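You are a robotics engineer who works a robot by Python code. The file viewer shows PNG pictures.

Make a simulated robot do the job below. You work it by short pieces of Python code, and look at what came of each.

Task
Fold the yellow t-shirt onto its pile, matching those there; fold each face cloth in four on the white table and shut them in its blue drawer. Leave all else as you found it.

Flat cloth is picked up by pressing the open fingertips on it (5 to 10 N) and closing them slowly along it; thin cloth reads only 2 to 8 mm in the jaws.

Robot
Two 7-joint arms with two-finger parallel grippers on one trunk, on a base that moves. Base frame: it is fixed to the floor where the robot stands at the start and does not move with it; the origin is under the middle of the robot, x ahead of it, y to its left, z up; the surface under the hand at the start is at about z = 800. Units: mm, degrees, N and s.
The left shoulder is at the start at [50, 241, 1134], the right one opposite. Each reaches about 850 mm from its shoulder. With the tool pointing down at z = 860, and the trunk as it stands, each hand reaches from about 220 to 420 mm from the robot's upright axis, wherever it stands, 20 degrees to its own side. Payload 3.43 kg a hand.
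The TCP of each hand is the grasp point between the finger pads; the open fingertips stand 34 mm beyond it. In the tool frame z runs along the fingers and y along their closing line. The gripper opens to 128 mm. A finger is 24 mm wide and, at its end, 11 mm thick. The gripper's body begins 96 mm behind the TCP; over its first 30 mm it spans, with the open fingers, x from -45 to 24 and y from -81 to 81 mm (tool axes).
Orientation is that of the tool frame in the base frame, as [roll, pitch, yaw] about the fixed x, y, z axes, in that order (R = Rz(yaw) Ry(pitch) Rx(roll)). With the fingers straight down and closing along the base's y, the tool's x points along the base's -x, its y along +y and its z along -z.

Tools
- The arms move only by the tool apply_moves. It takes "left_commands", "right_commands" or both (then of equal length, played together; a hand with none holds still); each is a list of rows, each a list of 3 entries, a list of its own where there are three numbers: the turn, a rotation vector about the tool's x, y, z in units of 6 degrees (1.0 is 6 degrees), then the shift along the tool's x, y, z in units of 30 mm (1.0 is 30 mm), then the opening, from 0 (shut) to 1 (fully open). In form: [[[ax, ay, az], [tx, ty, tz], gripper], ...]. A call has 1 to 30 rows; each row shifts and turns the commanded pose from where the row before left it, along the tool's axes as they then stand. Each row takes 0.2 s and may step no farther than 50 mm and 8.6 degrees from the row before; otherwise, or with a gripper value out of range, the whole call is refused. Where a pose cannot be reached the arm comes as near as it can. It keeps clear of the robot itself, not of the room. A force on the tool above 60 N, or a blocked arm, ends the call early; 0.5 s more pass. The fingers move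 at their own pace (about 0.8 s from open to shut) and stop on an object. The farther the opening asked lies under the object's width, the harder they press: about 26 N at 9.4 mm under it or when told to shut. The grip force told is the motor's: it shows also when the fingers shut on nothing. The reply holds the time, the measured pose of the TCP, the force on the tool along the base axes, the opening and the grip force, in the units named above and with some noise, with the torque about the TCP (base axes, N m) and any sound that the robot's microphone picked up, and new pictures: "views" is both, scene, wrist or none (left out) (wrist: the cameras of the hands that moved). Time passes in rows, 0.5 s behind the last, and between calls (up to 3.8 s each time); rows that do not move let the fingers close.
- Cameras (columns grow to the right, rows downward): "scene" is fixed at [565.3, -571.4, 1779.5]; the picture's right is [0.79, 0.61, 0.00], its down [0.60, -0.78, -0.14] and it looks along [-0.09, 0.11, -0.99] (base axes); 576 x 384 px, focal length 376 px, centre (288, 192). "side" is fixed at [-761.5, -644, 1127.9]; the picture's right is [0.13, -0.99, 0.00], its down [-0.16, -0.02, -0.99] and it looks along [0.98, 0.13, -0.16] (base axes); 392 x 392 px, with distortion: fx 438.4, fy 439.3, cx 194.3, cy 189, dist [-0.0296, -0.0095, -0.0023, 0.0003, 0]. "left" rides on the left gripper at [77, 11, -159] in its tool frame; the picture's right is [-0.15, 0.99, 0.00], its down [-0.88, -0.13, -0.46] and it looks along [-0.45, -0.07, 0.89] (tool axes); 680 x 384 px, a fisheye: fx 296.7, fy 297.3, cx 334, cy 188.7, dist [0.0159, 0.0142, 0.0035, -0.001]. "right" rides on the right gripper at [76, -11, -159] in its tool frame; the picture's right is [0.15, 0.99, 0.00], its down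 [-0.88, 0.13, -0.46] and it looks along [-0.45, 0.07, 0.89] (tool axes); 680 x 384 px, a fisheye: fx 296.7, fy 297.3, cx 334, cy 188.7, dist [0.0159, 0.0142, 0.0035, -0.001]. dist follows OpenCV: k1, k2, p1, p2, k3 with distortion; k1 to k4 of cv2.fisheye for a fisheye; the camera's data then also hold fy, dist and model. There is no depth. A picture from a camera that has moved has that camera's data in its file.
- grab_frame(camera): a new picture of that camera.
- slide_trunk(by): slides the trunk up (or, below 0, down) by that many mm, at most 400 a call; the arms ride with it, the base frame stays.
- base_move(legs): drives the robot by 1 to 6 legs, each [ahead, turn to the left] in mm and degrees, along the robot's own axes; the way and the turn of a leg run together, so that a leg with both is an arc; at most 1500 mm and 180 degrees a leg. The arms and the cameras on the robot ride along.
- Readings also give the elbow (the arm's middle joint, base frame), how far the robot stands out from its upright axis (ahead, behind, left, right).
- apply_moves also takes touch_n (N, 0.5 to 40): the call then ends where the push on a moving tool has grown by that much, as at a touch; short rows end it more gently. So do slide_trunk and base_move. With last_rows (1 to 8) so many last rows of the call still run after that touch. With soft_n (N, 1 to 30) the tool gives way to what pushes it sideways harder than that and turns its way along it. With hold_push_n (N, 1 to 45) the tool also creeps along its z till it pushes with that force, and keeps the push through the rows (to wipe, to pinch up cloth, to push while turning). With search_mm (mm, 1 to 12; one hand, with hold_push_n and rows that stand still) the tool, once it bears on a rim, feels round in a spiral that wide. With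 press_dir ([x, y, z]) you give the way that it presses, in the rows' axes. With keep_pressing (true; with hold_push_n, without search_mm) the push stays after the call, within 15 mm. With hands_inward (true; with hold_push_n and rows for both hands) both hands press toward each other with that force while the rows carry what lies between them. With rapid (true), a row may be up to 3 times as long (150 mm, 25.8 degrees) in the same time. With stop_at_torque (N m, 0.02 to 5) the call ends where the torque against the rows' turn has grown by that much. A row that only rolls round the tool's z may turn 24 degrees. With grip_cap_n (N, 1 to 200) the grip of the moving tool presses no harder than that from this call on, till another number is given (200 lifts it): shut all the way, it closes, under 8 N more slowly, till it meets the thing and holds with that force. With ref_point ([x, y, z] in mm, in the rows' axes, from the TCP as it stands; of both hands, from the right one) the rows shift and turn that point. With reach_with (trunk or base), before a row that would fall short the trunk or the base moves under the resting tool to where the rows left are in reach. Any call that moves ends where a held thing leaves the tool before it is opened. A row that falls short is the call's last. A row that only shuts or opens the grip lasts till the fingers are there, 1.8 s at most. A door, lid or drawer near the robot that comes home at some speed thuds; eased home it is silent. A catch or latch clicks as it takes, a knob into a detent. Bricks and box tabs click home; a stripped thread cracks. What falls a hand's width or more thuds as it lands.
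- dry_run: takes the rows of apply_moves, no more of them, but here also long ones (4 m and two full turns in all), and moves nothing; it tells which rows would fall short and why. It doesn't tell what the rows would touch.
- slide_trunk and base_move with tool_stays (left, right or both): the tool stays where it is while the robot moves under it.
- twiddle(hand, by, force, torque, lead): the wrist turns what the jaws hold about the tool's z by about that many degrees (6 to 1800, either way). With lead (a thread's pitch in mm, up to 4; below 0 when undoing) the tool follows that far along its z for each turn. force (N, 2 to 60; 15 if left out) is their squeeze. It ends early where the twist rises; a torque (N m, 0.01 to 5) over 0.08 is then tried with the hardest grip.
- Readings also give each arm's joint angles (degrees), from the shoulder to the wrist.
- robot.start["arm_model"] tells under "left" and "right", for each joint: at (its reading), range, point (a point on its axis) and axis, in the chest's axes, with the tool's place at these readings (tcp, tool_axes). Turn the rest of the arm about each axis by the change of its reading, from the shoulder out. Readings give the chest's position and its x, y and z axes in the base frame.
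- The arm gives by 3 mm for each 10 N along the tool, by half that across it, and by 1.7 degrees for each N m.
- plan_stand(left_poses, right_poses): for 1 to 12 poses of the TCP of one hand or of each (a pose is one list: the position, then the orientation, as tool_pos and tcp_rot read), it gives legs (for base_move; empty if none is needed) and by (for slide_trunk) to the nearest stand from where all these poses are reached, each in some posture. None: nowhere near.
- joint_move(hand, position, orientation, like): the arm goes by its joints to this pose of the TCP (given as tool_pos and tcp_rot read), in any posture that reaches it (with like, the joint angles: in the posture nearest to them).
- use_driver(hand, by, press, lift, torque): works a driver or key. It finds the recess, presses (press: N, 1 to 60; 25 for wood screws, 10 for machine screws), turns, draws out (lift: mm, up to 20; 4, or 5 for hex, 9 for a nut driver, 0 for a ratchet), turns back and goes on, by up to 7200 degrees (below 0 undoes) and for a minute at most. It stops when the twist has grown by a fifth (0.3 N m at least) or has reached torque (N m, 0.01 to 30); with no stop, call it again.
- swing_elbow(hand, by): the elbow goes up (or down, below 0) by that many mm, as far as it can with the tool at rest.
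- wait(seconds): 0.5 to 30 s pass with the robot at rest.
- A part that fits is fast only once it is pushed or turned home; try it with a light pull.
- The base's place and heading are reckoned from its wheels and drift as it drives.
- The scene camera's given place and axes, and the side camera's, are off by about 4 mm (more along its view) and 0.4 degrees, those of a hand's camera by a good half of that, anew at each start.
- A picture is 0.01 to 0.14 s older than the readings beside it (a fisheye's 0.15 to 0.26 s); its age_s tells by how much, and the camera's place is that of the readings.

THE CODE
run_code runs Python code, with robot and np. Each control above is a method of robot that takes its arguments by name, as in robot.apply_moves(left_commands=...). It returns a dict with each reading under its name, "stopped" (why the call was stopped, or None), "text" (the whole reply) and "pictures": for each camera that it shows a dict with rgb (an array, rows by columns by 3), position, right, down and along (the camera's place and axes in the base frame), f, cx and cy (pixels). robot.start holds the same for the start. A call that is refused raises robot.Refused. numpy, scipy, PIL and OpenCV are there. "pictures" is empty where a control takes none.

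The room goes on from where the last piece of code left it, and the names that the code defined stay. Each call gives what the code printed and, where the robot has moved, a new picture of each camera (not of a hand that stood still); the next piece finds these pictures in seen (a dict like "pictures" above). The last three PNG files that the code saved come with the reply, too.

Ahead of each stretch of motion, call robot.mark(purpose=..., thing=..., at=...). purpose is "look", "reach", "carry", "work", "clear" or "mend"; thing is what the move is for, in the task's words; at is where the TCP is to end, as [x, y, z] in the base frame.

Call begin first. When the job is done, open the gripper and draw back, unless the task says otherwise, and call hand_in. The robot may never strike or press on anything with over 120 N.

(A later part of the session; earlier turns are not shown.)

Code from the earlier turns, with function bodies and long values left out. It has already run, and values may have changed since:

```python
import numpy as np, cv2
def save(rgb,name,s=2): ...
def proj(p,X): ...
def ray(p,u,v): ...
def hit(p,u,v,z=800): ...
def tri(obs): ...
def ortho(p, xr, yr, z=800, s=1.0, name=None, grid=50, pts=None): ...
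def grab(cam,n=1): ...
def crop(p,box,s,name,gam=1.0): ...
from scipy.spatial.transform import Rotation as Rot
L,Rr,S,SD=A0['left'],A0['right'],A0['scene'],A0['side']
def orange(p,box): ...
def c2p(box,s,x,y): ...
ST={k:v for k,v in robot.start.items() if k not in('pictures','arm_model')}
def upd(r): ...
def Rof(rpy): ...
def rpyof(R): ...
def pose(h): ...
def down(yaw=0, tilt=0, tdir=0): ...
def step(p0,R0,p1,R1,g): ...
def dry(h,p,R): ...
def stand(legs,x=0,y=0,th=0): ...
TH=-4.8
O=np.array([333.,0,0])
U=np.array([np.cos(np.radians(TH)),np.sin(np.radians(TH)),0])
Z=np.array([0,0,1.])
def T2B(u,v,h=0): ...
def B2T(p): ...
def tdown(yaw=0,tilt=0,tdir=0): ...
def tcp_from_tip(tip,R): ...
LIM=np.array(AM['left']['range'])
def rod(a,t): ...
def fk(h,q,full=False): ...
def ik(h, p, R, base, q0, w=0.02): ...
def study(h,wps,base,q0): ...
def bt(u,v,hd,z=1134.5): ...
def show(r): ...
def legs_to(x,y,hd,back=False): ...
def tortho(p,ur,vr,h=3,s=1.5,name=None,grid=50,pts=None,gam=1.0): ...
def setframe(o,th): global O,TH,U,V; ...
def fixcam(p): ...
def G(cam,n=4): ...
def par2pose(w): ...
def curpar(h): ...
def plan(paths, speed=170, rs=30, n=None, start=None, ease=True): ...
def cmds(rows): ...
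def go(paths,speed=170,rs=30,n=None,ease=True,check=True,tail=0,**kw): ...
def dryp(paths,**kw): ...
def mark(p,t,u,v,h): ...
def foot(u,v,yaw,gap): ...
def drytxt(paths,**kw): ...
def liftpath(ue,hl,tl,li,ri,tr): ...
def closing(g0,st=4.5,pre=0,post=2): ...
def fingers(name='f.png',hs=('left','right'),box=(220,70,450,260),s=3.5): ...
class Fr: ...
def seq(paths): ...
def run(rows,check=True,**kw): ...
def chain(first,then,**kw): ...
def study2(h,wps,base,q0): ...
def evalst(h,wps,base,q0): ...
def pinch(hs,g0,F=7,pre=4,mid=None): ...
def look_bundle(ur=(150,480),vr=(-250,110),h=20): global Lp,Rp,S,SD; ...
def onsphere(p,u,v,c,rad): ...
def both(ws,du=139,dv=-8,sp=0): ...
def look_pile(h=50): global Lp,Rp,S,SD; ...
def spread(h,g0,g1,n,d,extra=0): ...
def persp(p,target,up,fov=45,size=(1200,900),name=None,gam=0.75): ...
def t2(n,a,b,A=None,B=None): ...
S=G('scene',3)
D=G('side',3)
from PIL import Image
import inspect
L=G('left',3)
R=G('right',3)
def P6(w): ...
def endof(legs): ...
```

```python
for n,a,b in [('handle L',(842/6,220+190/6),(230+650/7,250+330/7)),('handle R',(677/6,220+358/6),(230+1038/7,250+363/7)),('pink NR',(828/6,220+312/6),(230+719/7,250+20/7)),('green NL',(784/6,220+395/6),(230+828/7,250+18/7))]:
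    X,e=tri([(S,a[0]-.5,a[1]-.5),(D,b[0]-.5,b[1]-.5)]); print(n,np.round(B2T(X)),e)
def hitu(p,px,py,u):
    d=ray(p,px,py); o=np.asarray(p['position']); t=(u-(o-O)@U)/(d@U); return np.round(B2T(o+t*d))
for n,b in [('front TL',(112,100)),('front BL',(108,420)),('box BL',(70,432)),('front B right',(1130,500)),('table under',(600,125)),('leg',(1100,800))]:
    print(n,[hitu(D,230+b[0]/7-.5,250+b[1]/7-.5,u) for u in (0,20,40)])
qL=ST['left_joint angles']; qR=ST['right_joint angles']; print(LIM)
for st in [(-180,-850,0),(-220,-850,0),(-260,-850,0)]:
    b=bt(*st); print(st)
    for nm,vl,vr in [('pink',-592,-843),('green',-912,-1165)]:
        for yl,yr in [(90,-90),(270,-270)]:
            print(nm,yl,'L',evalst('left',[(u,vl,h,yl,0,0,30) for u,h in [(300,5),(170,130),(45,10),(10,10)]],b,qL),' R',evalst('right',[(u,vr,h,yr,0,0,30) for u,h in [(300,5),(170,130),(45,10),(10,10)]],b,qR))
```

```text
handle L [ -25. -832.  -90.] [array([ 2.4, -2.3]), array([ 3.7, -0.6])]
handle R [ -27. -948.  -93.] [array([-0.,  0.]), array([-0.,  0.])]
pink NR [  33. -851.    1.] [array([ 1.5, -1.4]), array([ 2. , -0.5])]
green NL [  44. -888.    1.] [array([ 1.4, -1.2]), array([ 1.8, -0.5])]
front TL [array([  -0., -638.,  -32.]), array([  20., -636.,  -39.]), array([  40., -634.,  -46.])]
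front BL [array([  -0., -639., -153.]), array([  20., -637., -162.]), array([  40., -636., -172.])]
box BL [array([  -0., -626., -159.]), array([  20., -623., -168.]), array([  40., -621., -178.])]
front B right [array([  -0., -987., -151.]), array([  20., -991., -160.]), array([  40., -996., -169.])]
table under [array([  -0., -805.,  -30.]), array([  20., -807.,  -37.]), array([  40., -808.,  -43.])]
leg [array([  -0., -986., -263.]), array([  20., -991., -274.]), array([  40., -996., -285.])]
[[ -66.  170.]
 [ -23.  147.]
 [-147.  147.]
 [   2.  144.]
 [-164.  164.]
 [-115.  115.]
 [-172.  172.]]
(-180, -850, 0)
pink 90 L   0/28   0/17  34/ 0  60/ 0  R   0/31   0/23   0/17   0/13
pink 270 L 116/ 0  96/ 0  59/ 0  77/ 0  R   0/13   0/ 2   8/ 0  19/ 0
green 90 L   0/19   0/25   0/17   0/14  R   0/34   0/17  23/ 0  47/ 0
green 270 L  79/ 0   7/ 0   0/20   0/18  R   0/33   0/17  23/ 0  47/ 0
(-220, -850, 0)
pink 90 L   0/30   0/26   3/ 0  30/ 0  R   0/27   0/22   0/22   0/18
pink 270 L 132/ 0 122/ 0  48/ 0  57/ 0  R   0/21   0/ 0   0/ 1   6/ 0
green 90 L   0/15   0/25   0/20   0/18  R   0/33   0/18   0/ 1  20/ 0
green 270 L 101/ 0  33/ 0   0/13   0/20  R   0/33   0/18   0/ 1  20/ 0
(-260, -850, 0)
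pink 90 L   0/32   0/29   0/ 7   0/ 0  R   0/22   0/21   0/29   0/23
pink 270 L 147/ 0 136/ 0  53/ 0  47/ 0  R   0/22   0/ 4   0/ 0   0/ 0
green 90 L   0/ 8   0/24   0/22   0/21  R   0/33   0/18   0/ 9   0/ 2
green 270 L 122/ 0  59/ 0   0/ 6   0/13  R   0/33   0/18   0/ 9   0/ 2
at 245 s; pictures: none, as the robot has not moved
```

```python
R=G('right',6); L=G('left',6)
a=persp(R,T2B(100,-1300,0),Z,fov=70,name='a.png',gam=0.55)
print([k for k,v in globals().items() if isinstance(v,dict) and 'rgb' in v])
for k,v in list(globals().items()):
    if isinstance(v,dict) and 'rgb' in v and 'position' in v and v['rgb'].shape[1]==680:
        print(k,np.round(B2T(v['position'])),np.round(proj(v,T2B(0,-1450,100))),np.round(proj(v,T2B(-400,-1400,0))))
```

```text
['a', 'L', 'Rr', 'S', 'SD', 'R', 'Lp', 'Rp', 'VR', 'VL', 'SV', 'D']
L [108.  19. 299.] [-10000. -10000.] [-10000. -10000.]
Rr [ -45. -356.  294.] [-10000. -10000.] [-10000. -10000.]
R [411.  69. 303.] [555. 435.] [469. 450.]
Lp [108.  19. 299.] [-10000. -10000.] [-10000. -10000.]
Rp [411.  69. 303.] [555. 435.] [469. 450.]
at 245 s; pictures: a.png
```

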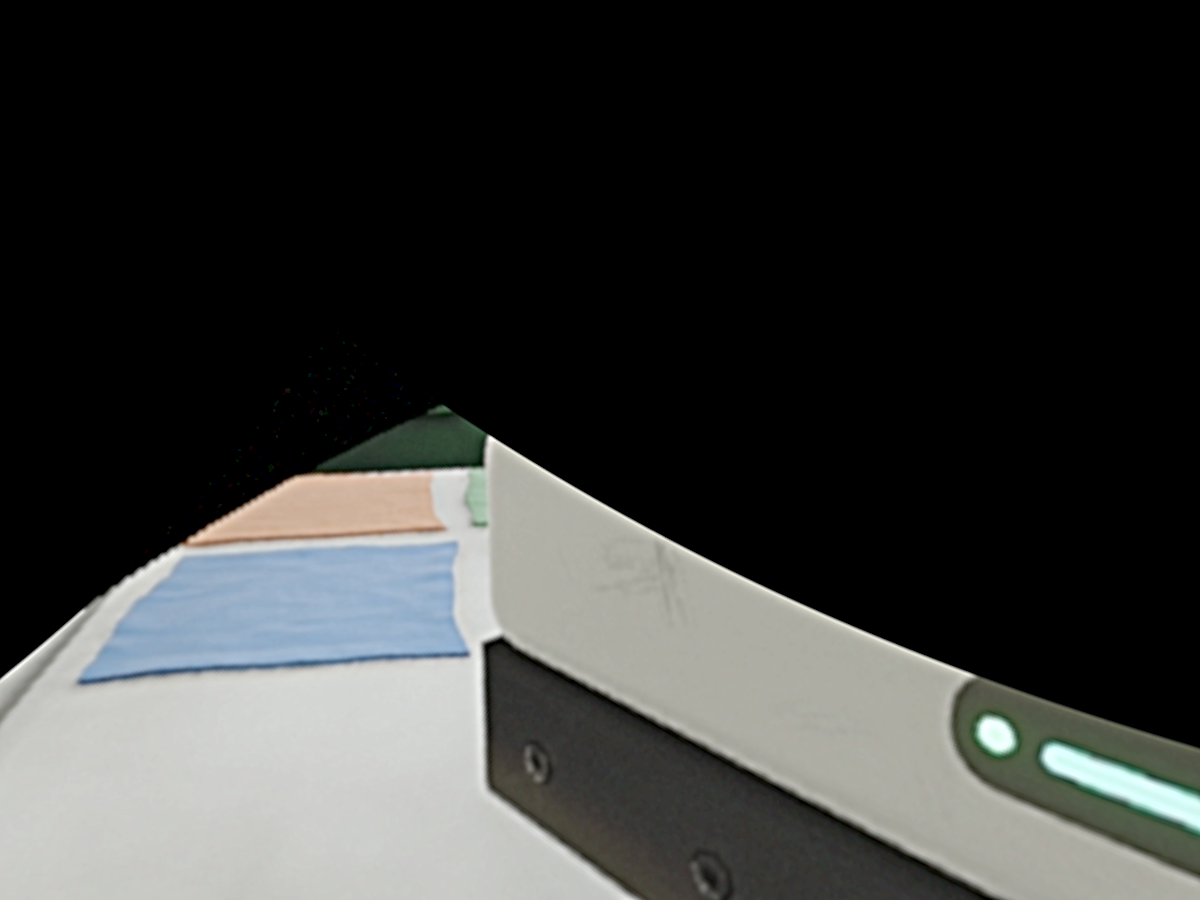

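```python
ps=robot.start['pictures']; print(ps.keys())
ims=[(255*(ps[k]['rgb']/255.)**0.6).astype(np.uint8) for k in('left','right')]
Image.fromarray(cv2.resize(np.vstack(ims),None,fx=1.6,fy=1.6,interpolation=cv2.INTER_CUBIC)).save('a.png')
ims=[(255*(p['rgb']/255.)**0.6).astype(np.uint8) for p in(Rr,R)]
Image.fromarray(cv2.resize(np.vstack(ims),None,fx=1.6,fy=1.6,interpolation=cv2.INTER_CUBIC)).save('b.png')
import os,glob; print(sorted(glob.glob('*.png'),key=os.path.getmtime))
```

```text
dict_keys(['scene', 'right', 'left', 'side'])
['left.png', 'o_scene.png', 'o_left.png', 'o_right.png', 'f.png', 'c.png', 'scene.png', 'side.png', 'L.png', 'R.png', 'ort.png', 'd.png', 's.png', 'a.png', 'b.png']
at 245 s; pictures: a.png, b.png
```

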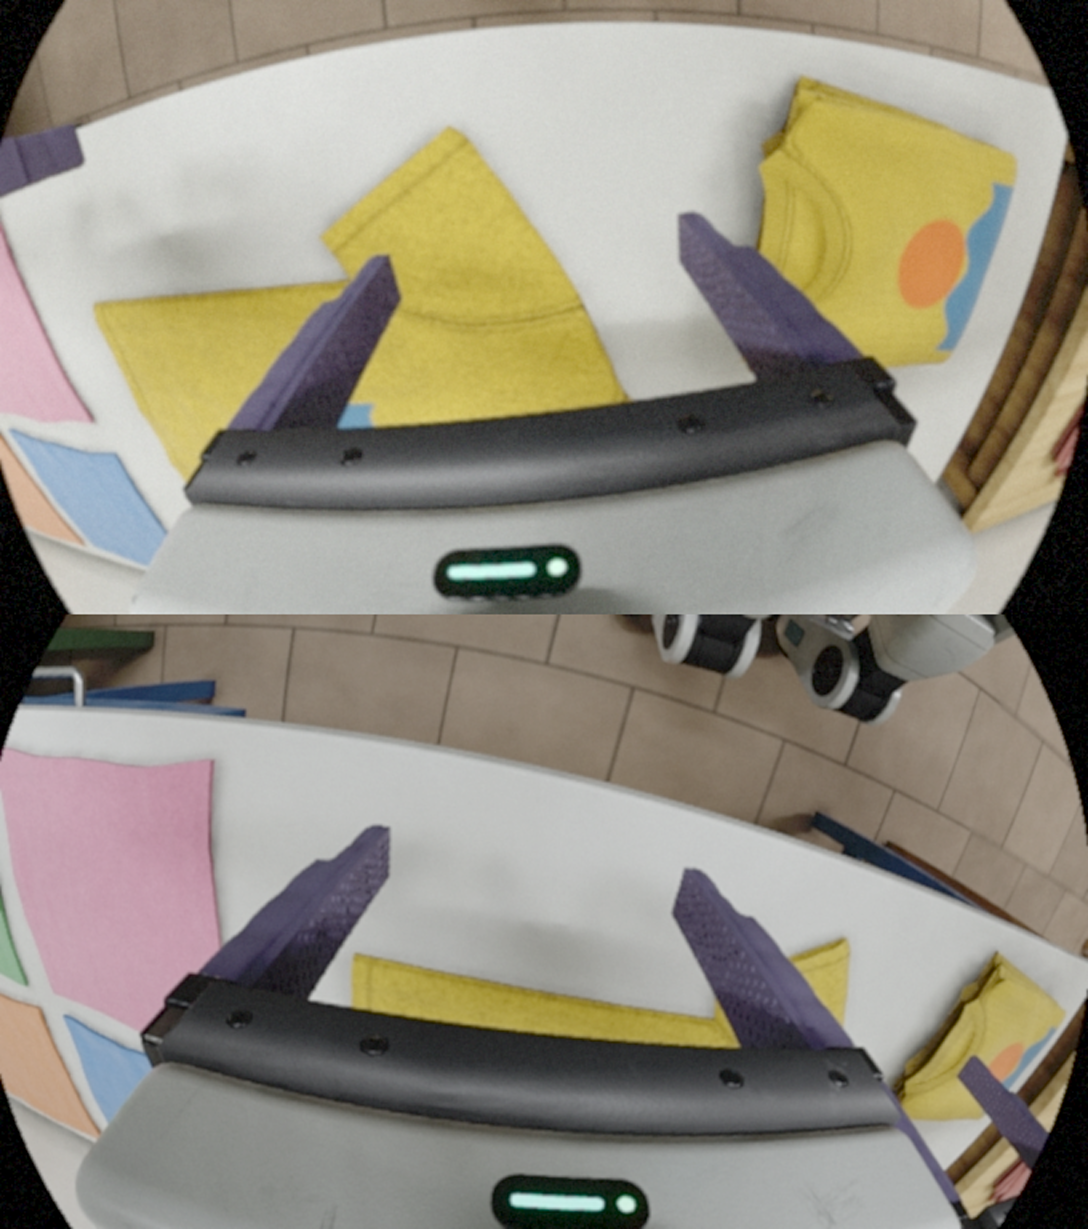

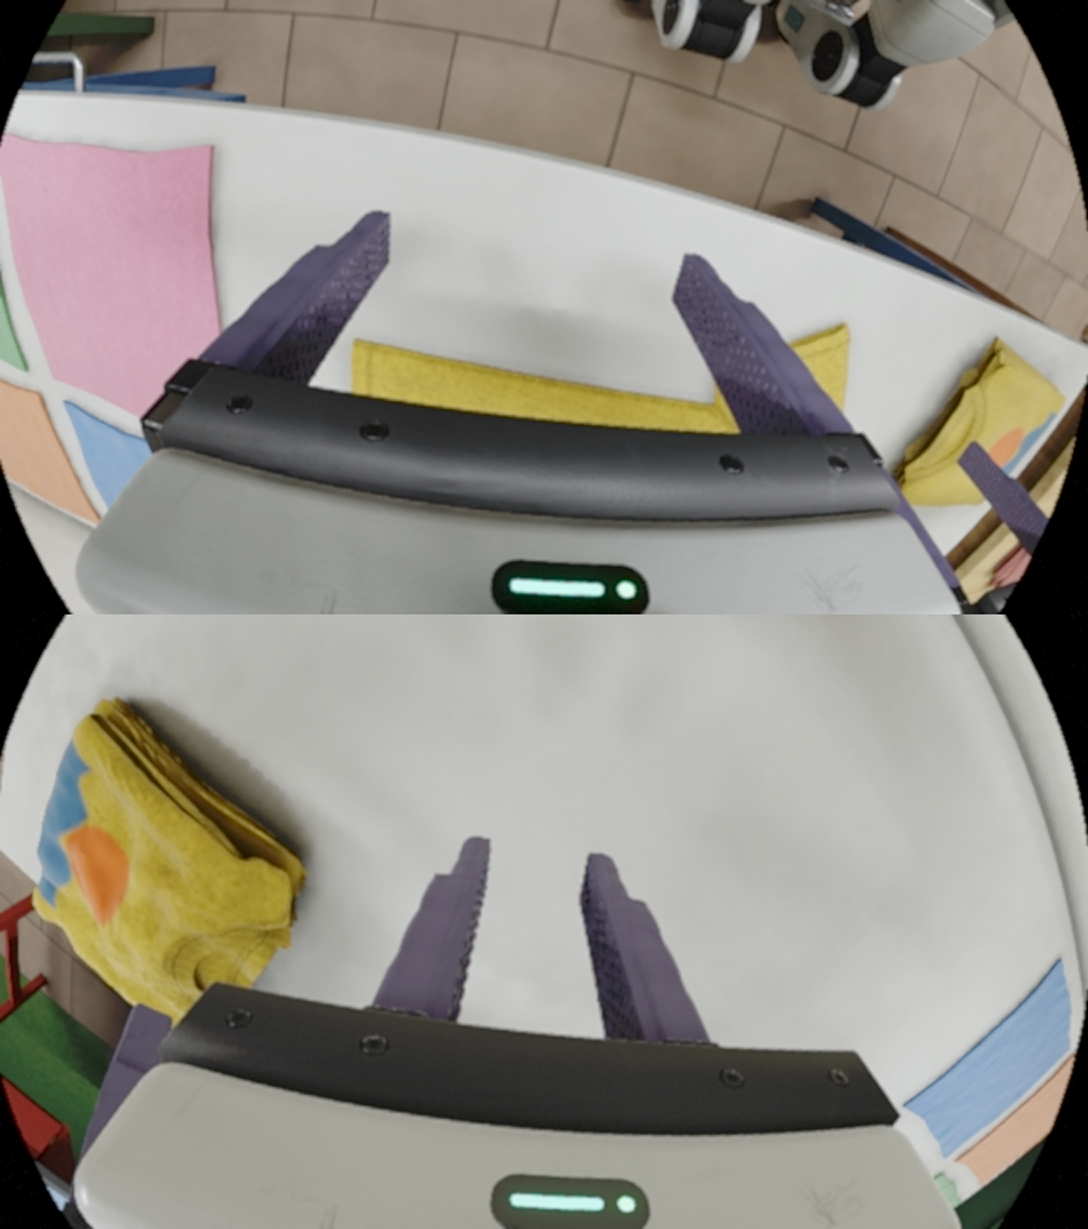

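```python
legs=[[-300,0],[0,-111.5]]
print(endof(legs),endof(legs+[[516,0],[0,78.5]]))
mark('reach','face cloths',172,-720,120)
r=upd(robot.base_move(legs=legs)); show(r)
L=G('left',3); R=G('right',3); S=G('scene',3)
ims=[(255*(p['rgb']/255.)**0.6).astype(np.uint8) for p in(L,R)]
Image.fromarray(cv2.resize(np.vstack(ims),None,fx=1.6,fy=1.6,interpolation=cv2.INTER_CUBIC)).save('b.png')
print(endof([]))
```

```text
[-431.8 -374.5  -78.6] [-3.299e+02 -8.803e+02 -1.000e-01]
left tip(u,v,h) [-219.3 -795.9  138.4] rot [178.4, 18.2, 146.9] F [0.8, 0.9, -0.1] w 59.7 g 0.2 q [ 118.   23. -111.  106.  -81.   87.  -50.]
right tip(u,v,h) [-427.2 -951.5  108.9] rot [179.9, 0.1, -87.8] F [-1.8, 0.6, -2.9] w 40.5 g 0.1 q [ 95.  15. -90.  62. -86.  93.  50.]
t 251.3 stopped None base [-135.1, -342.4, -85.2] chest [-132.4, -343.2, 1135.9]
  | stops so far: 1
[-432.8 -373.4  -80.4]
at 251 s; pictures: scene, right, left, side, b.png
```

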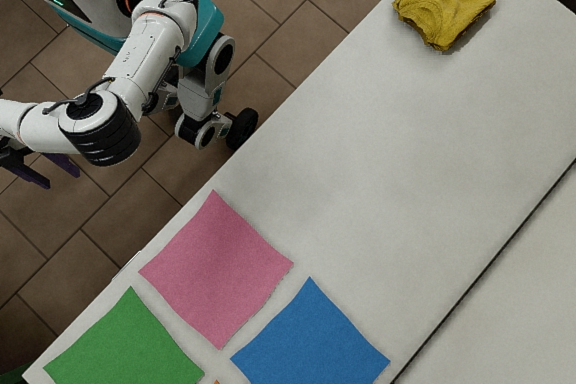

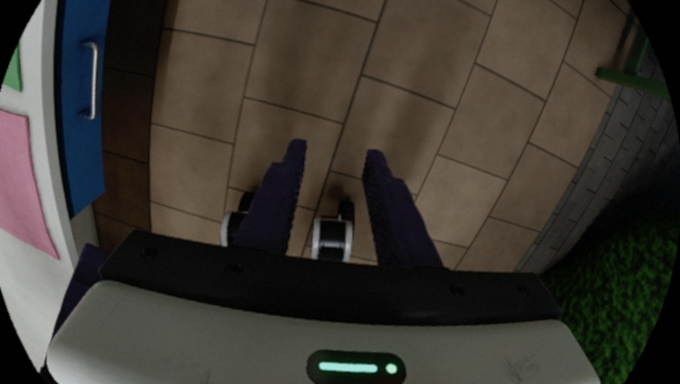

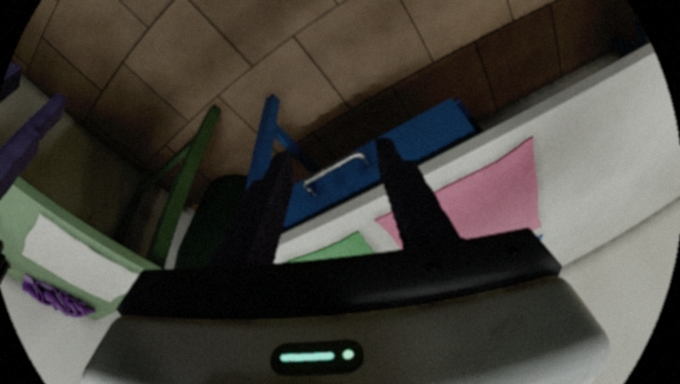

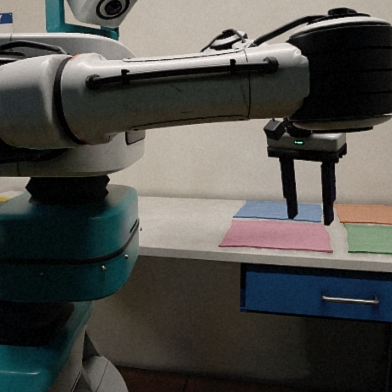

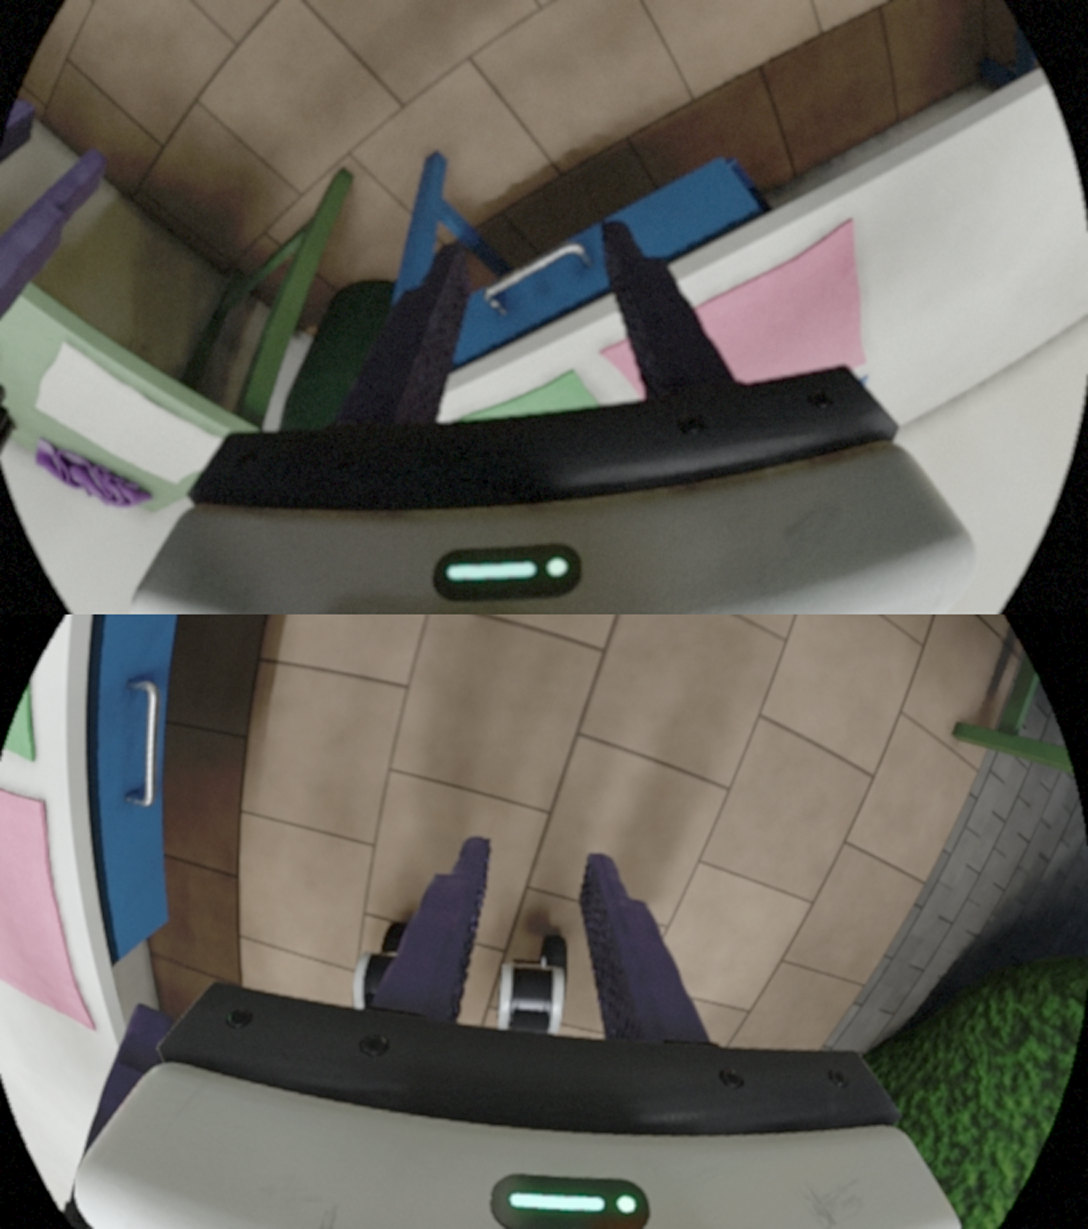

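```python
f=B2T(hit(L,216,107,0)); print('green leg foot',np.round(f))
print('other foot',np.round(B2T(hit(R,598,72,0))))
print('blue leg foot',np.round(B2T(hit(L,272,97,0))))
# height of the green top: where the leg meets it
for h in range(-300,200,50): print(h,np.round(proj(L,T2B(f[0],f[1],h))),end='; ')
print()
for z in (700,750,800):
    print(z,[np.round(B2T(hit(L,*p,z))[:2]) for p in [(15,181),(140,263),(25,283),(92,310),(40,215)]])
print('pink NL',np.round(B2T(hit(L,532,137,802))),np.round(B2T(hit(R,59,259,802))),'NR',np.round(B2T(hit(L,375,219,802))),np.round(B2T(hit(R,28,117,802))))
print('scene', np.round(B2T(hit(S,213,189,802))),np.round(B2T(hit(S,138,272,802))))
a=persp(L,T2B(-300,-1550,0),Z,fov=80,name='a.png',gam=0.6)
```

```text
green leg foot [ -114. -1404.  -800.]
other foot [-1576. -1390.  -800.]
blue leg foot [   12. -1191.  -800.]
-300 [179. 191.]; -250 [174. 204.]; -200 [169. 217.]; -150 [164. 231.]; -100 [159. 247.]; -50 [154. 263.]; 0 [148. 281.]; 50 [143. 300.]; 100 [138. 320.]; 150 [133. 341.]; 
700 [array([ -523., -1526.]), array([ -110., -1541.]), array([ -412., -2375.]), array([  -76., -2251.]), array([ -427., -1610.])]
750 [array([ -499., -1426.]), array([ -138., -1438.]), array([ -403., -2168.]), array([ -108., -2060.]), array([ -416., -1499.])]
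800 [array([ -476., -1326.]), array([ -166., -1336.]), array([ -393., -1961.]), array([ -140., -1869.]), array([ -404., -1388.])]
pink NL [  21. -594.    2.] [  25. -590.    2.] NR [  17. -872.    2.] [  20. -872.    2.]
scene [  27. -573.    2.] [  35. -856.    2.]
at 251 s; pictures: a.png
```

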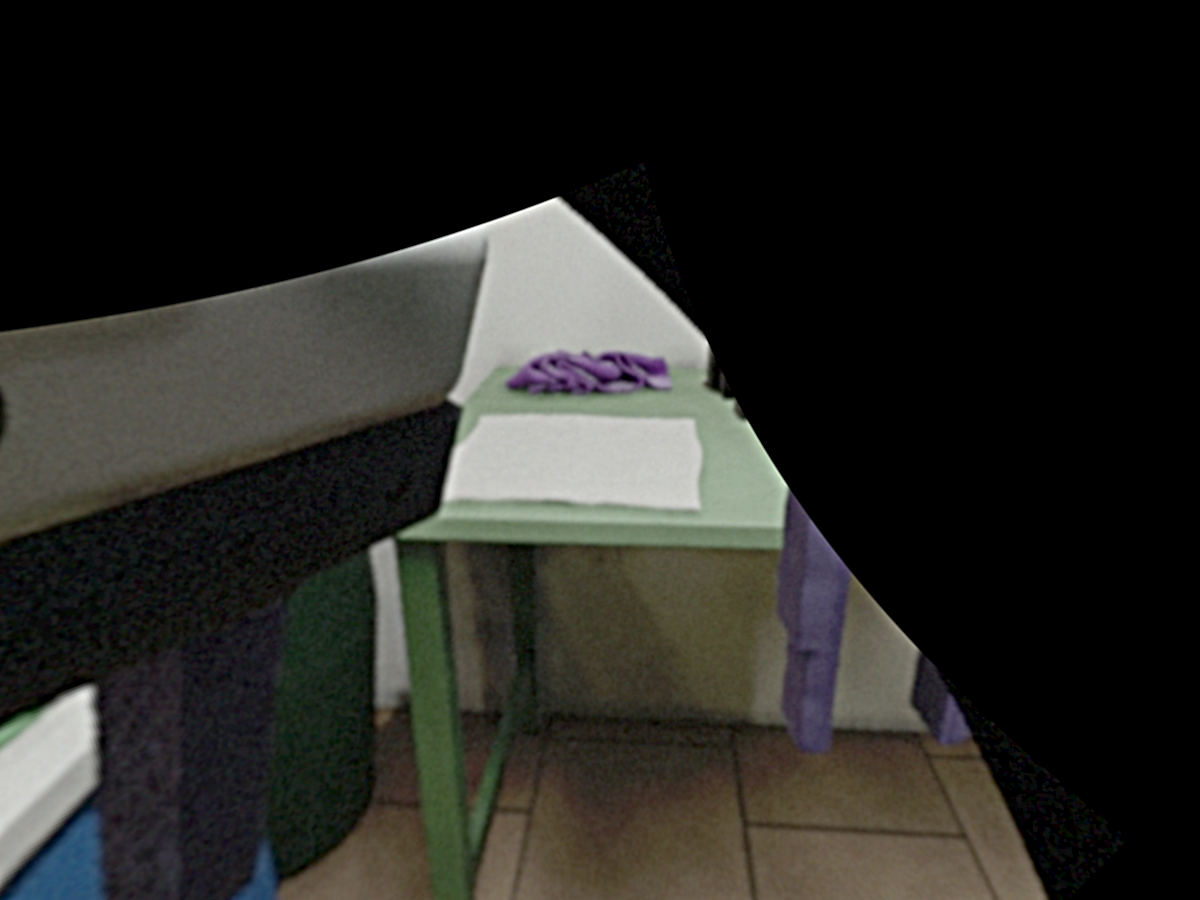

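```python
legs=[[530,0],[0,79.5]]
print(endof(legs))
r=upd(robot.base_move(legs=legs)); show(r)
L=G('left',4); R=G('right',4); S=G('scene',4)
print(endof([]))
box=((-60,480),(-1240,-520))
ims=[tortho(p,*box,2,1.0,None,gam=0.8) for p in (S,L,R)]
Image.fromarray(np.vstack([np.hstack(ims[:2]),np.hstack([ims[2],ims[2]*0])])).save('o.png')
```

```text
[-344.4 -895.9   -0.9]
left tip(u,v,h) [ 105.5 -750.9  138.2] rot [178.4, 18.2, -130.2] F [-0.6, 0.4, -0.7] w 59.7 g 0.0 q [ 118.   23. -111.  106.  -81.   87.  -50.]
right tip(u,v,h) [ 234.7 -976.6  108.7] rot [179.9, 0.0, -5.0] F [-0.7, -0.1, -1.7] w 40.5 g 0.0 q [ 95.  15. -90.  62. -86.  93.  50.]
t 257.8 stopped None base [-85.9, -882.2, -2.2] chest [-86.2, -882.7, 1135.9]
  | stops so far: 1
[-338.6 -907.2    2.6]
at 258 s; pictures: scene, right, left, side, o.png
```

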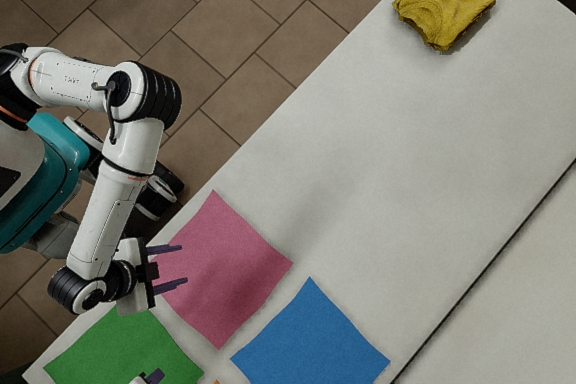

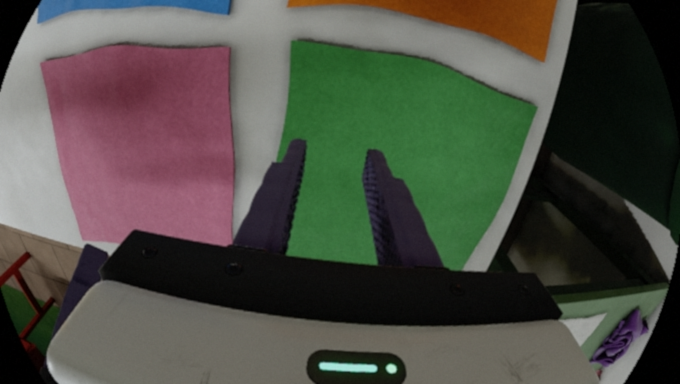

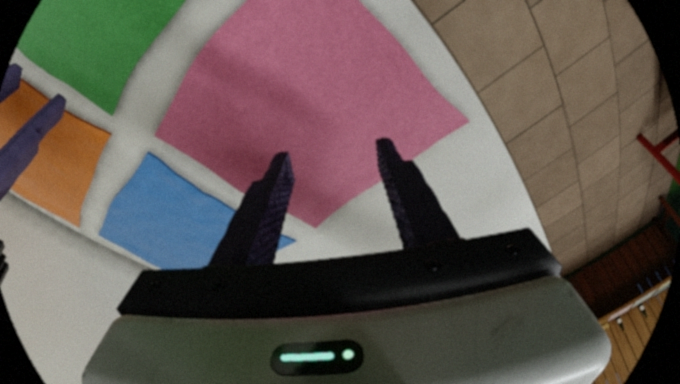

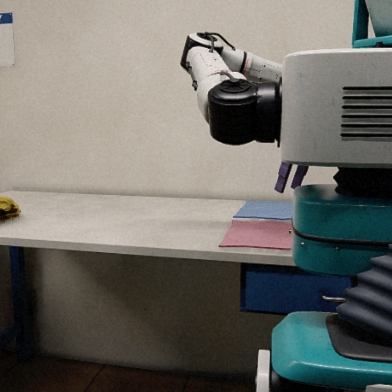

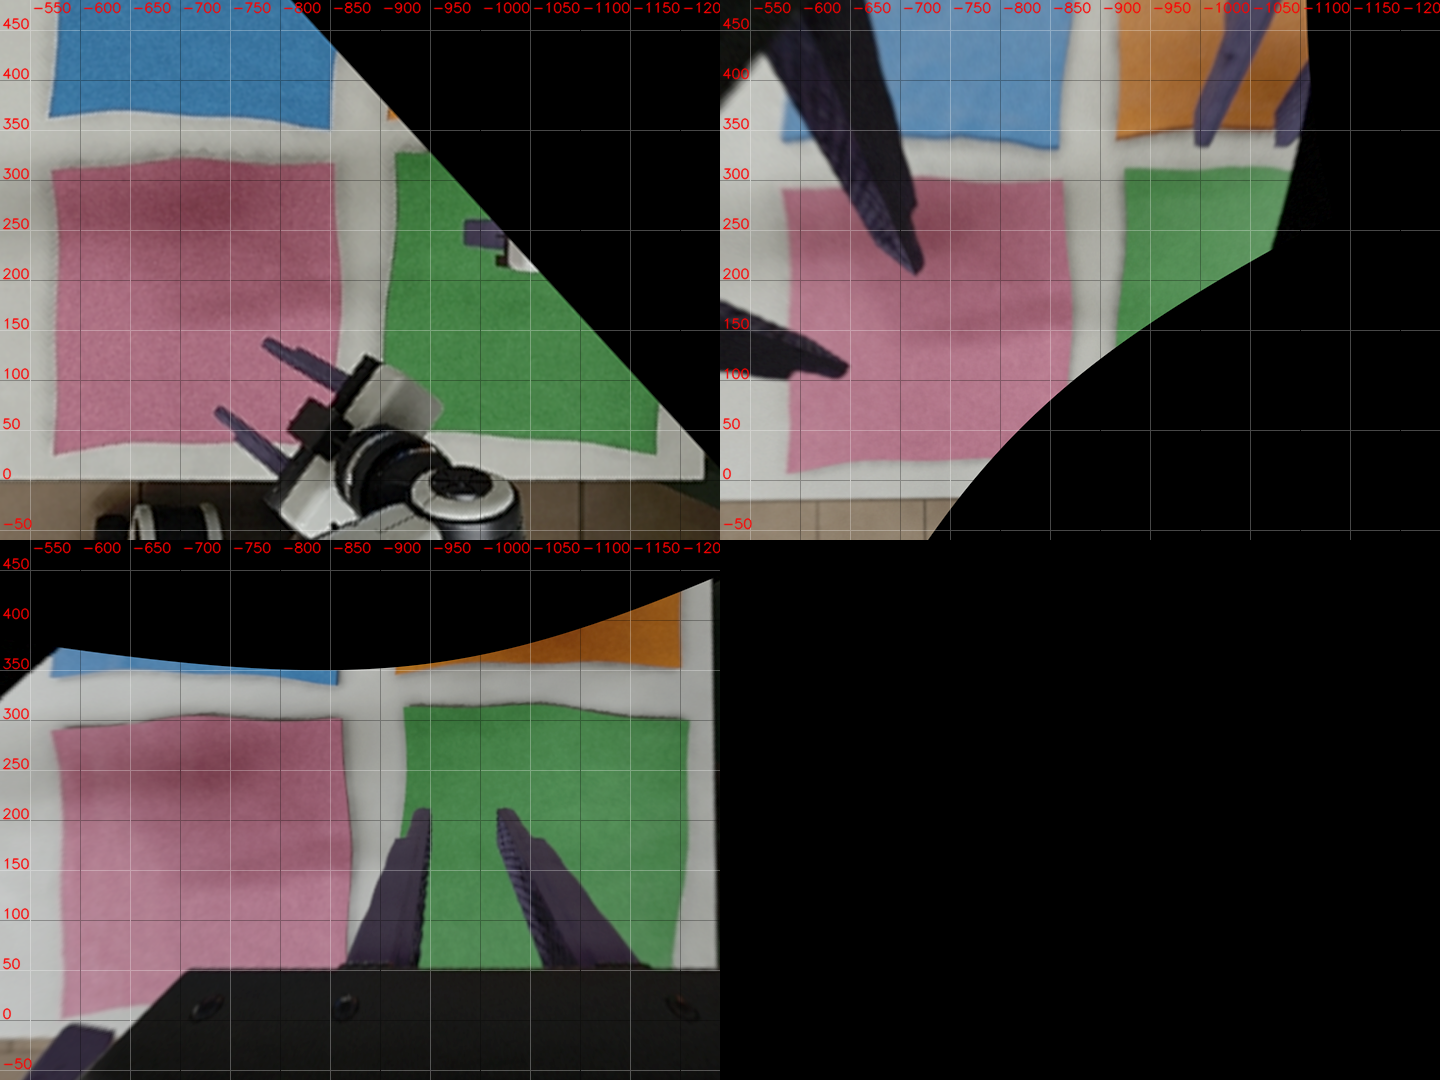

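```python
def refit(true,meas):
    A=np.array(true,float); B=np.array(meas,float); a=A.mean(0); b=B.mean(0); H=(A-a).T@(B-b)
    th=np.arctan2(H[0,1]-H[1,0],H[0,0]+H[1,1]); Rm=np.array([[np.cos(th),-np.sin(th)],[np.sin(th),np.cos(th)]]); t=b-Rm@a
    print('rot',np.degrees(th).round(2),'shift at centre',(b-a).round(1),'res',np.abs(A@Rm.T+t-B).max().round(1))
    setframe(T2B(*t)[:2],TH+np.degrees(th))
tr=[(26,-574),(310,-571),(317,-855),(327,-915),(361,-569),(350,-850),(360,-907)]
ml=[(7,-587),(291,-582),(300,-863),(311,-925),(337,-581),(331,-859),(341,-916)]
mr=[(2,-582),(290,-572),(303,-861),(313,-923),(343,-570),(335,-858),(347,-915)]
refit(tr,(np.array(ml)+np.array(mr))/2)
print(endof([]))
S=G('scene',6)
HUE={'pink':(160,180),'green':(45,80),'blue':(95,115),'orange':(5,22)}
def outline(p,col,box,h=3,s=2):
    im=tortho(p,*box,h,s,None,grid=0); hsv=cv2.cvtColor(cv2.GaussianBlur(im,(0,0),1.5),cv2.COLOR_RGB2HSV)
    m=((hsv[...,0]>=HUE[col][0])&(hsv[...,0]<=HUE[col][1])&(hsv[...,1]>(45 if col!='orange' else 80))&(hsv[...,2]>25)).astype(np.uint8)
    m=cv2.morphologyEx(m,cv2.MORPH_OPEN,np.ones((5,5)))
    c=max(cv2.findContours(m,cv2.RETR_EXTERNAL,cv2.CHAIN_APPROX_NONE)[0],key=cv2.contourArea)[:,0]
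    return np.c_[box[0][1]-c[:,1]/s,box[1][1]-c[:,0]/s]
def spans(c,us=(),vs=()):
    o=[]
    for u in us:
        k=c[np.abs(c[:,0]-u)<0.6]; o.append('u%d: v %.0f..%.0f'%(u,k[:,1].max(),k[:,1].min()) if len(k) else 'u%d: -'%u)
    for v in vs:
        k=c[np.abs(c[:,1]-v)<0.6]; o.append('v%d: u %.0f..%.0f (mid %.0f)'%(v,k[:,0].min(),k[:,0].max(),(k[:,0].min()+k[:,0].max())/2) if len(k) else 'v%d: -'%v)
    return ' | '.join(o)
box=((0,480),(-1240,-520))
for nm,p in (('S',S),('L',L),('R',R)):
    print(nm,'pink',spans(outline(p,'pink',box),(150,172,195),(-582,-595,-650,-715,-780,-840)))
    print(nm,'green',spans(outline(p,'green',box),(160,185,210),(-922,-935,-1040,-1160,-1170)))
box=((-40,420),(-1240,-520))
ims=[tortho(p,*box,3,1.0,None,gam=0.8) for p in (S,L,R)]
Image.fromarray(np.vstack([np.hstack(ims[:2]),np.hstack([ims[2],ims[2]*0])])).save('o.png')
```

```text
rot 0.75 shift at centre [-17.9  -8. ] res 1.8
[-322.6 -891.2    1.9]
S pink u150: v -575..-859 | u172: v -576..-861 | u195: v -576..-861 | v-582: u 27..312 (mid 170) | v-595: u 29..313 (mid 171) | v-650: u 38..316 (mid 177) | v-715: u 36..322 (mid 180) | v-780: u 43..316 (mid 180) | v-840: u 74..318 (mid 196)
S green u160: v -904..-1104 | u185: v -906..-1082 | u210: v -910..-1044 | v-922: u 105..330 (mid 217) | v-935: u 95..329 (mid 212) | v-1040: u 42..210 (mid 126) | v-1160: u 27..100 (mid 63) | v-1170: u 26..88 (mid 57)
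L pink u150: v -613..-860 | u172: v -578..-862 | u195: v -581..-862 | v-582: u 28..310 (mid 169) | v-595: u 30..310 (mid 170) | v-650: u 39..288 (mid 164) | v-715: u 38..322 (mid 180) | v-780: u 40..315 (mid 177) | v-840: u 96..316 (mid 206)
L green u160: v -906..-924 | u185: v -908..-962 | u210: v -911..-1004 | v-922: u 160..328 (mid 244) | v-935: u 168..328 (mid 248) | v-1040: u 231..328 (mid 279) | v-1160: - | v-1170: -
R pink u150: v -572..-860 | u172: v -573..-862 | u195: v -574..-863 | v-582: u 26..313 (mid 169) | v-595: u 28..314 (mid 171) | v-650: u 36..317 (mid 176) | v-715: u 68..324 (mid 196) | v-780: u 68..318 (mid 192) | v-840: u 67..320 (mid 193)
R green u160: v -936..-1195 | u185: v -940..-1198 | u210: v -912..-1198 | v-922: u 211..330 (mid 271) | v-935: u 66..330 (mid 198) | v-1040: u 65..332 (mid 198) | v-1160: u 64..316 (mid 190) | v-1170: u 63..316 (mid 189)
at 258 s; pictures: o.png
```

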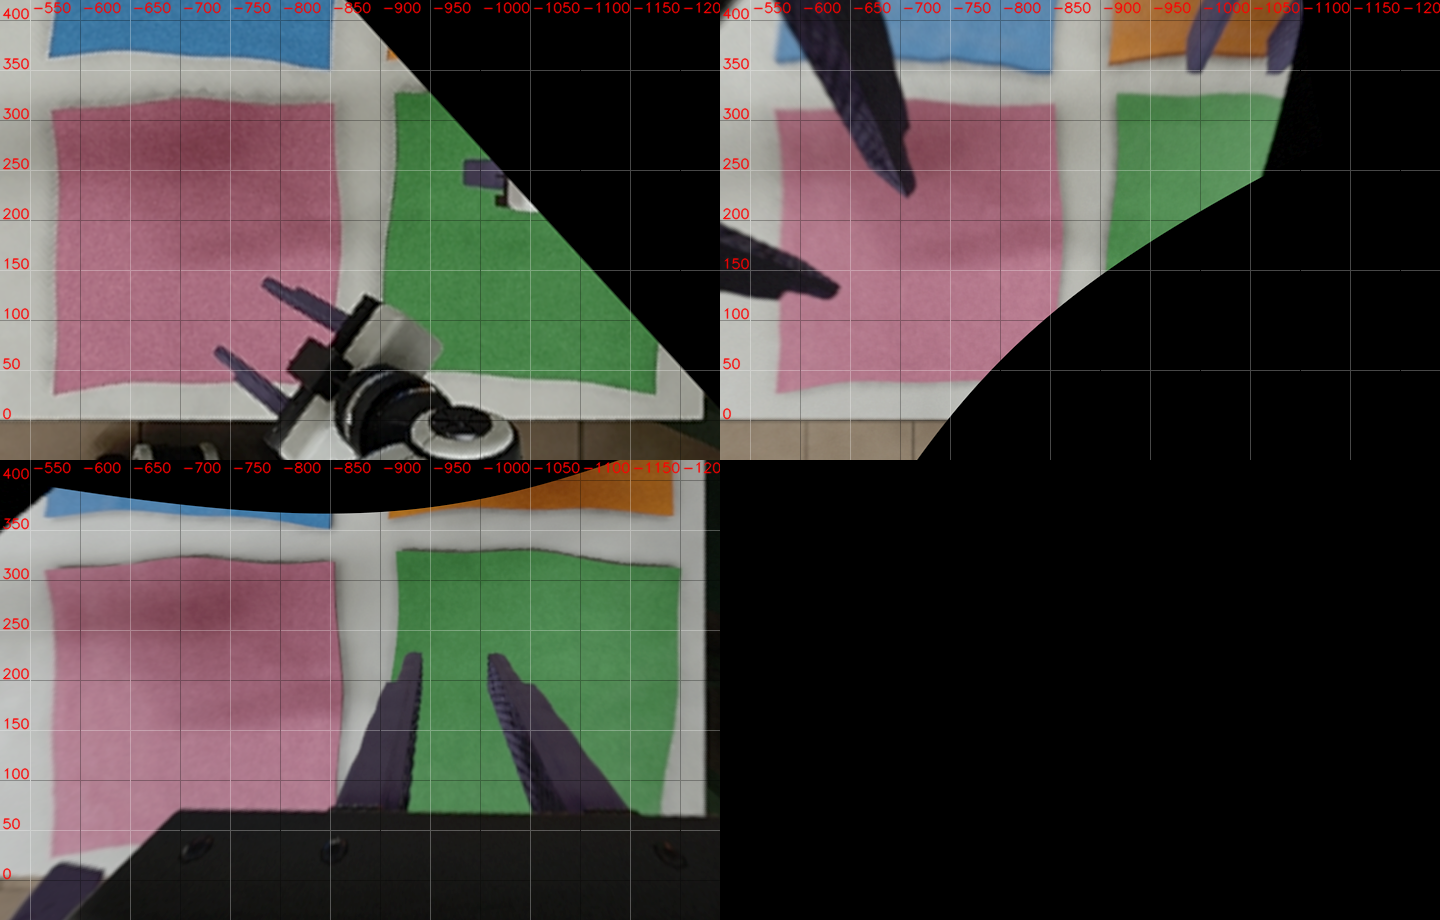

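```python
print(np.round(curpar('left')),np.round(curpar('right')))
paths={'left':[(160,-620,70,80,3,2,50),(171.5,-596,25,90,0,0,46),(171.5,-596,8,90,0,0,46)],
       'right':[(195,-880,70,-115,0,0,46),(177,-842,25,-90,0,0,46),(177,-841,8,-90,0,0,46)]}
print(drytxt(paths,speed=170,rs=45))
# the fold that follows
st={'left':(171.5,-596,3,90,0,0,0),'right':(177,-841,3,-90,0,0,0)}
b=bt(*endof([]))
for h,v,y in(('left',-596,90),('right',-841,-90)):
    print(evalst(h,[(u,v,hh,y,l,0,0) for u,hh,l in [(175,5,0),(175,140,5),(130,115,12),(80,70,15),(35,20,15),(25,12,15),(25,12,20),(10,40,20)]],b,ST[h+'_joint angles']))
```

```text
[ 124. -741.  138.   54.    9.   16.] [ 250. -968.  109.  179.   -0.   -0.]
every row is in reach
  0/29   0/33   0/29   0/14   0/ 6   0/ 5   0/ 1  14/ 0
  0/25   0/22   0/26   0/28   0/28   0/27   0/25   0/24
at 258 s; pictures: scene, side
```

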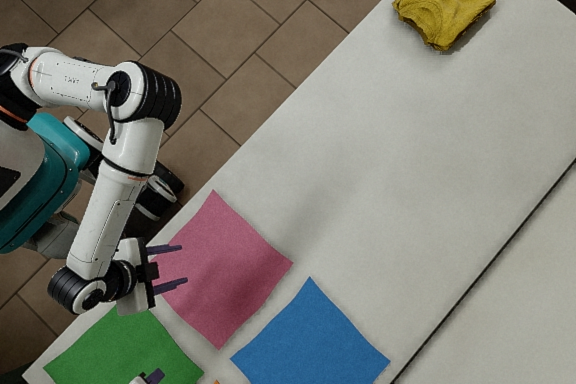

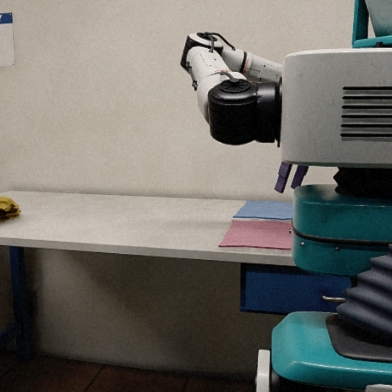

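```python
mark('reach','pink face cloth',171.5,-596,3)
r=go(paths,speed=170,rs=45)
if r is not None and not r['stopped']:
    pinch(['left','right'],46,F=7,pre=3)
    L=G('left',3); R=G('right',3); S=G('scene',3)
    def look(box=((-60,420),(-1240,-520)),h=3,s=1.0,cams=None):
        ims=[tortho(p,*box,h,s,None,gam=0.8) for p in (cams or (S,L,R))]
        while len(ims)<4: ims.append(ims[0]*0)
        Image.fromarray(np.vstack([np.hstack(ims[:2]),np.hstack(ims[2:])])).save('o.png')
    look()
```

```text
rows 17
left tip(u,v,h) [ 171.1 -595.8    7.6] rot [180.0, -0.2, -94.2] F [-1.1, 1.1, -0.1] w 45.9 g 0.0 q [ 102.   46. -118.   90.  -81.   71.  -51.]
right tip(u,v,h) [ 176.8 -841.     7.7] rot [-179.7, 0.0, 86.1] F [0.1, 0.7, 0.3] w 46.5 g 0.0 q [ 85.   1. -94.  66. -92.  84. -23.]
t 261.7 stopped None base [-85.9, -882.2, -2.2] chest [-86.2, -882.6, 1135.3]
  | left joints allow a turn about the tool's z of: [120.0, -230.0] | right joints allow a turn about the tool's z of: [190.0, -150.0] | stops so far: 1
pinch s 2.6999999999999886
left tip(u,v,h) [ 172.6 -596.4    4.5] rot [-179.6, -0.2, -94.3] F [-1.3, 1.7, 2.2] w 7.2 g 1.3 q [ 101.   46. -118.   90.  -82.   70.  -51.]
right tip(u,v,h) [ 177.1 -839.7    4.3] rot [-179.8, 0.1, 86.1] F [-1.0, -0.6, 1.6] w 6.0 g 5.1 q [ 85.   1. -94.  65. -93.  84. -23.]
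t 264.4 stopped stopped in row 5 (left hand): the held thing left the tool; the commanded pose is now the measured one base [-85.9, -882.2, -2.2] chest [-86.8, -882.8, 1135.2]
  | left joints allow a turn about the tool's z of: [120.0, -230.0] | right joints allow a turn about the tool's z of: [190.0, -140.0] | stops so far: 1 | stopped in row 5 (left hand): the held thing left the tool; the commanded pose is now the measured one
at 264 s; pictures: scene, right, left, side, o.png
```

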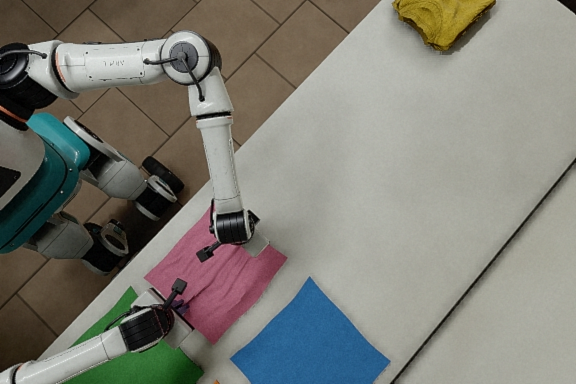

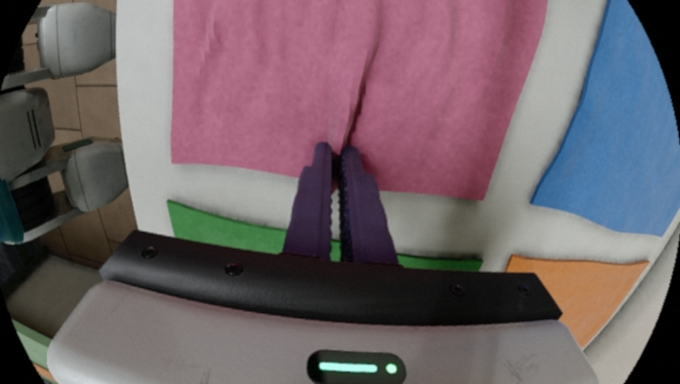

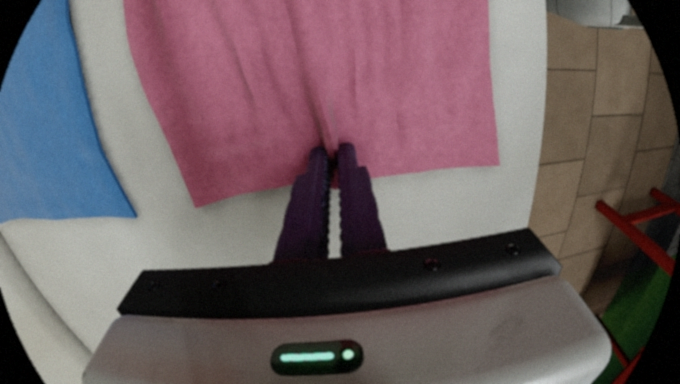

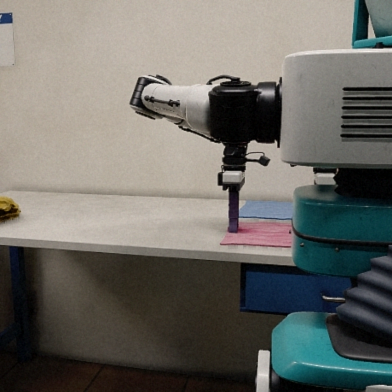

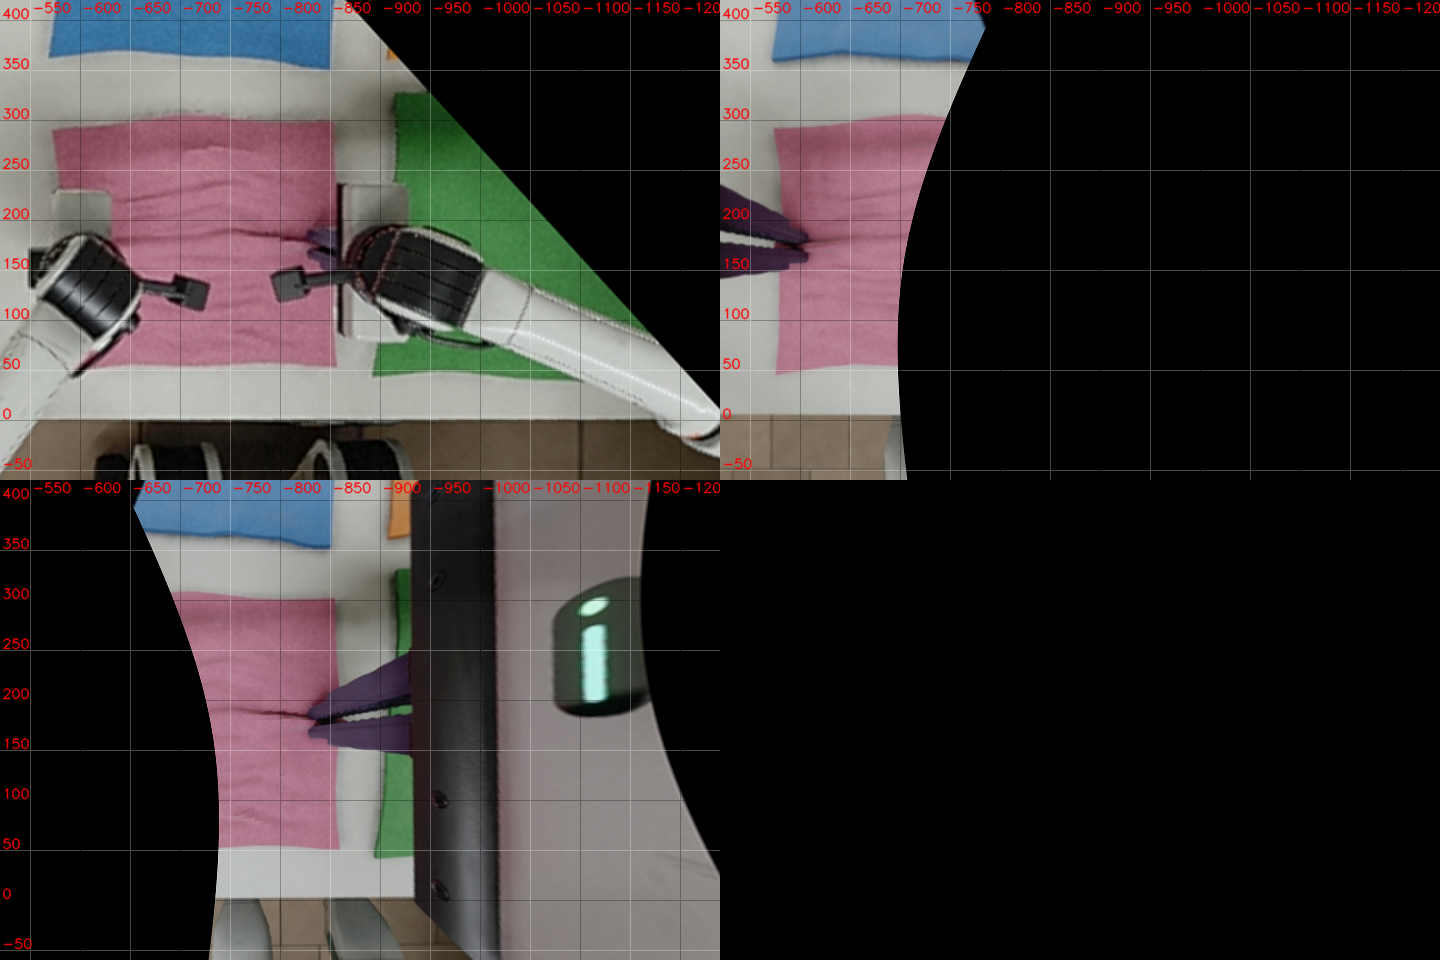

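```python
a=crop(L,(270,80,400,240),5,None,0.55); b=crop(R,(270,80,400,240),5,None,0.55)
Image.fromarray(np.hstack([a,b])).save('c.png')
D=G('side',4); crop(D,(205,190,305,260),10,'d.png',0.7)
```

```text
at 264 s; pictures: c.png, d.png
```

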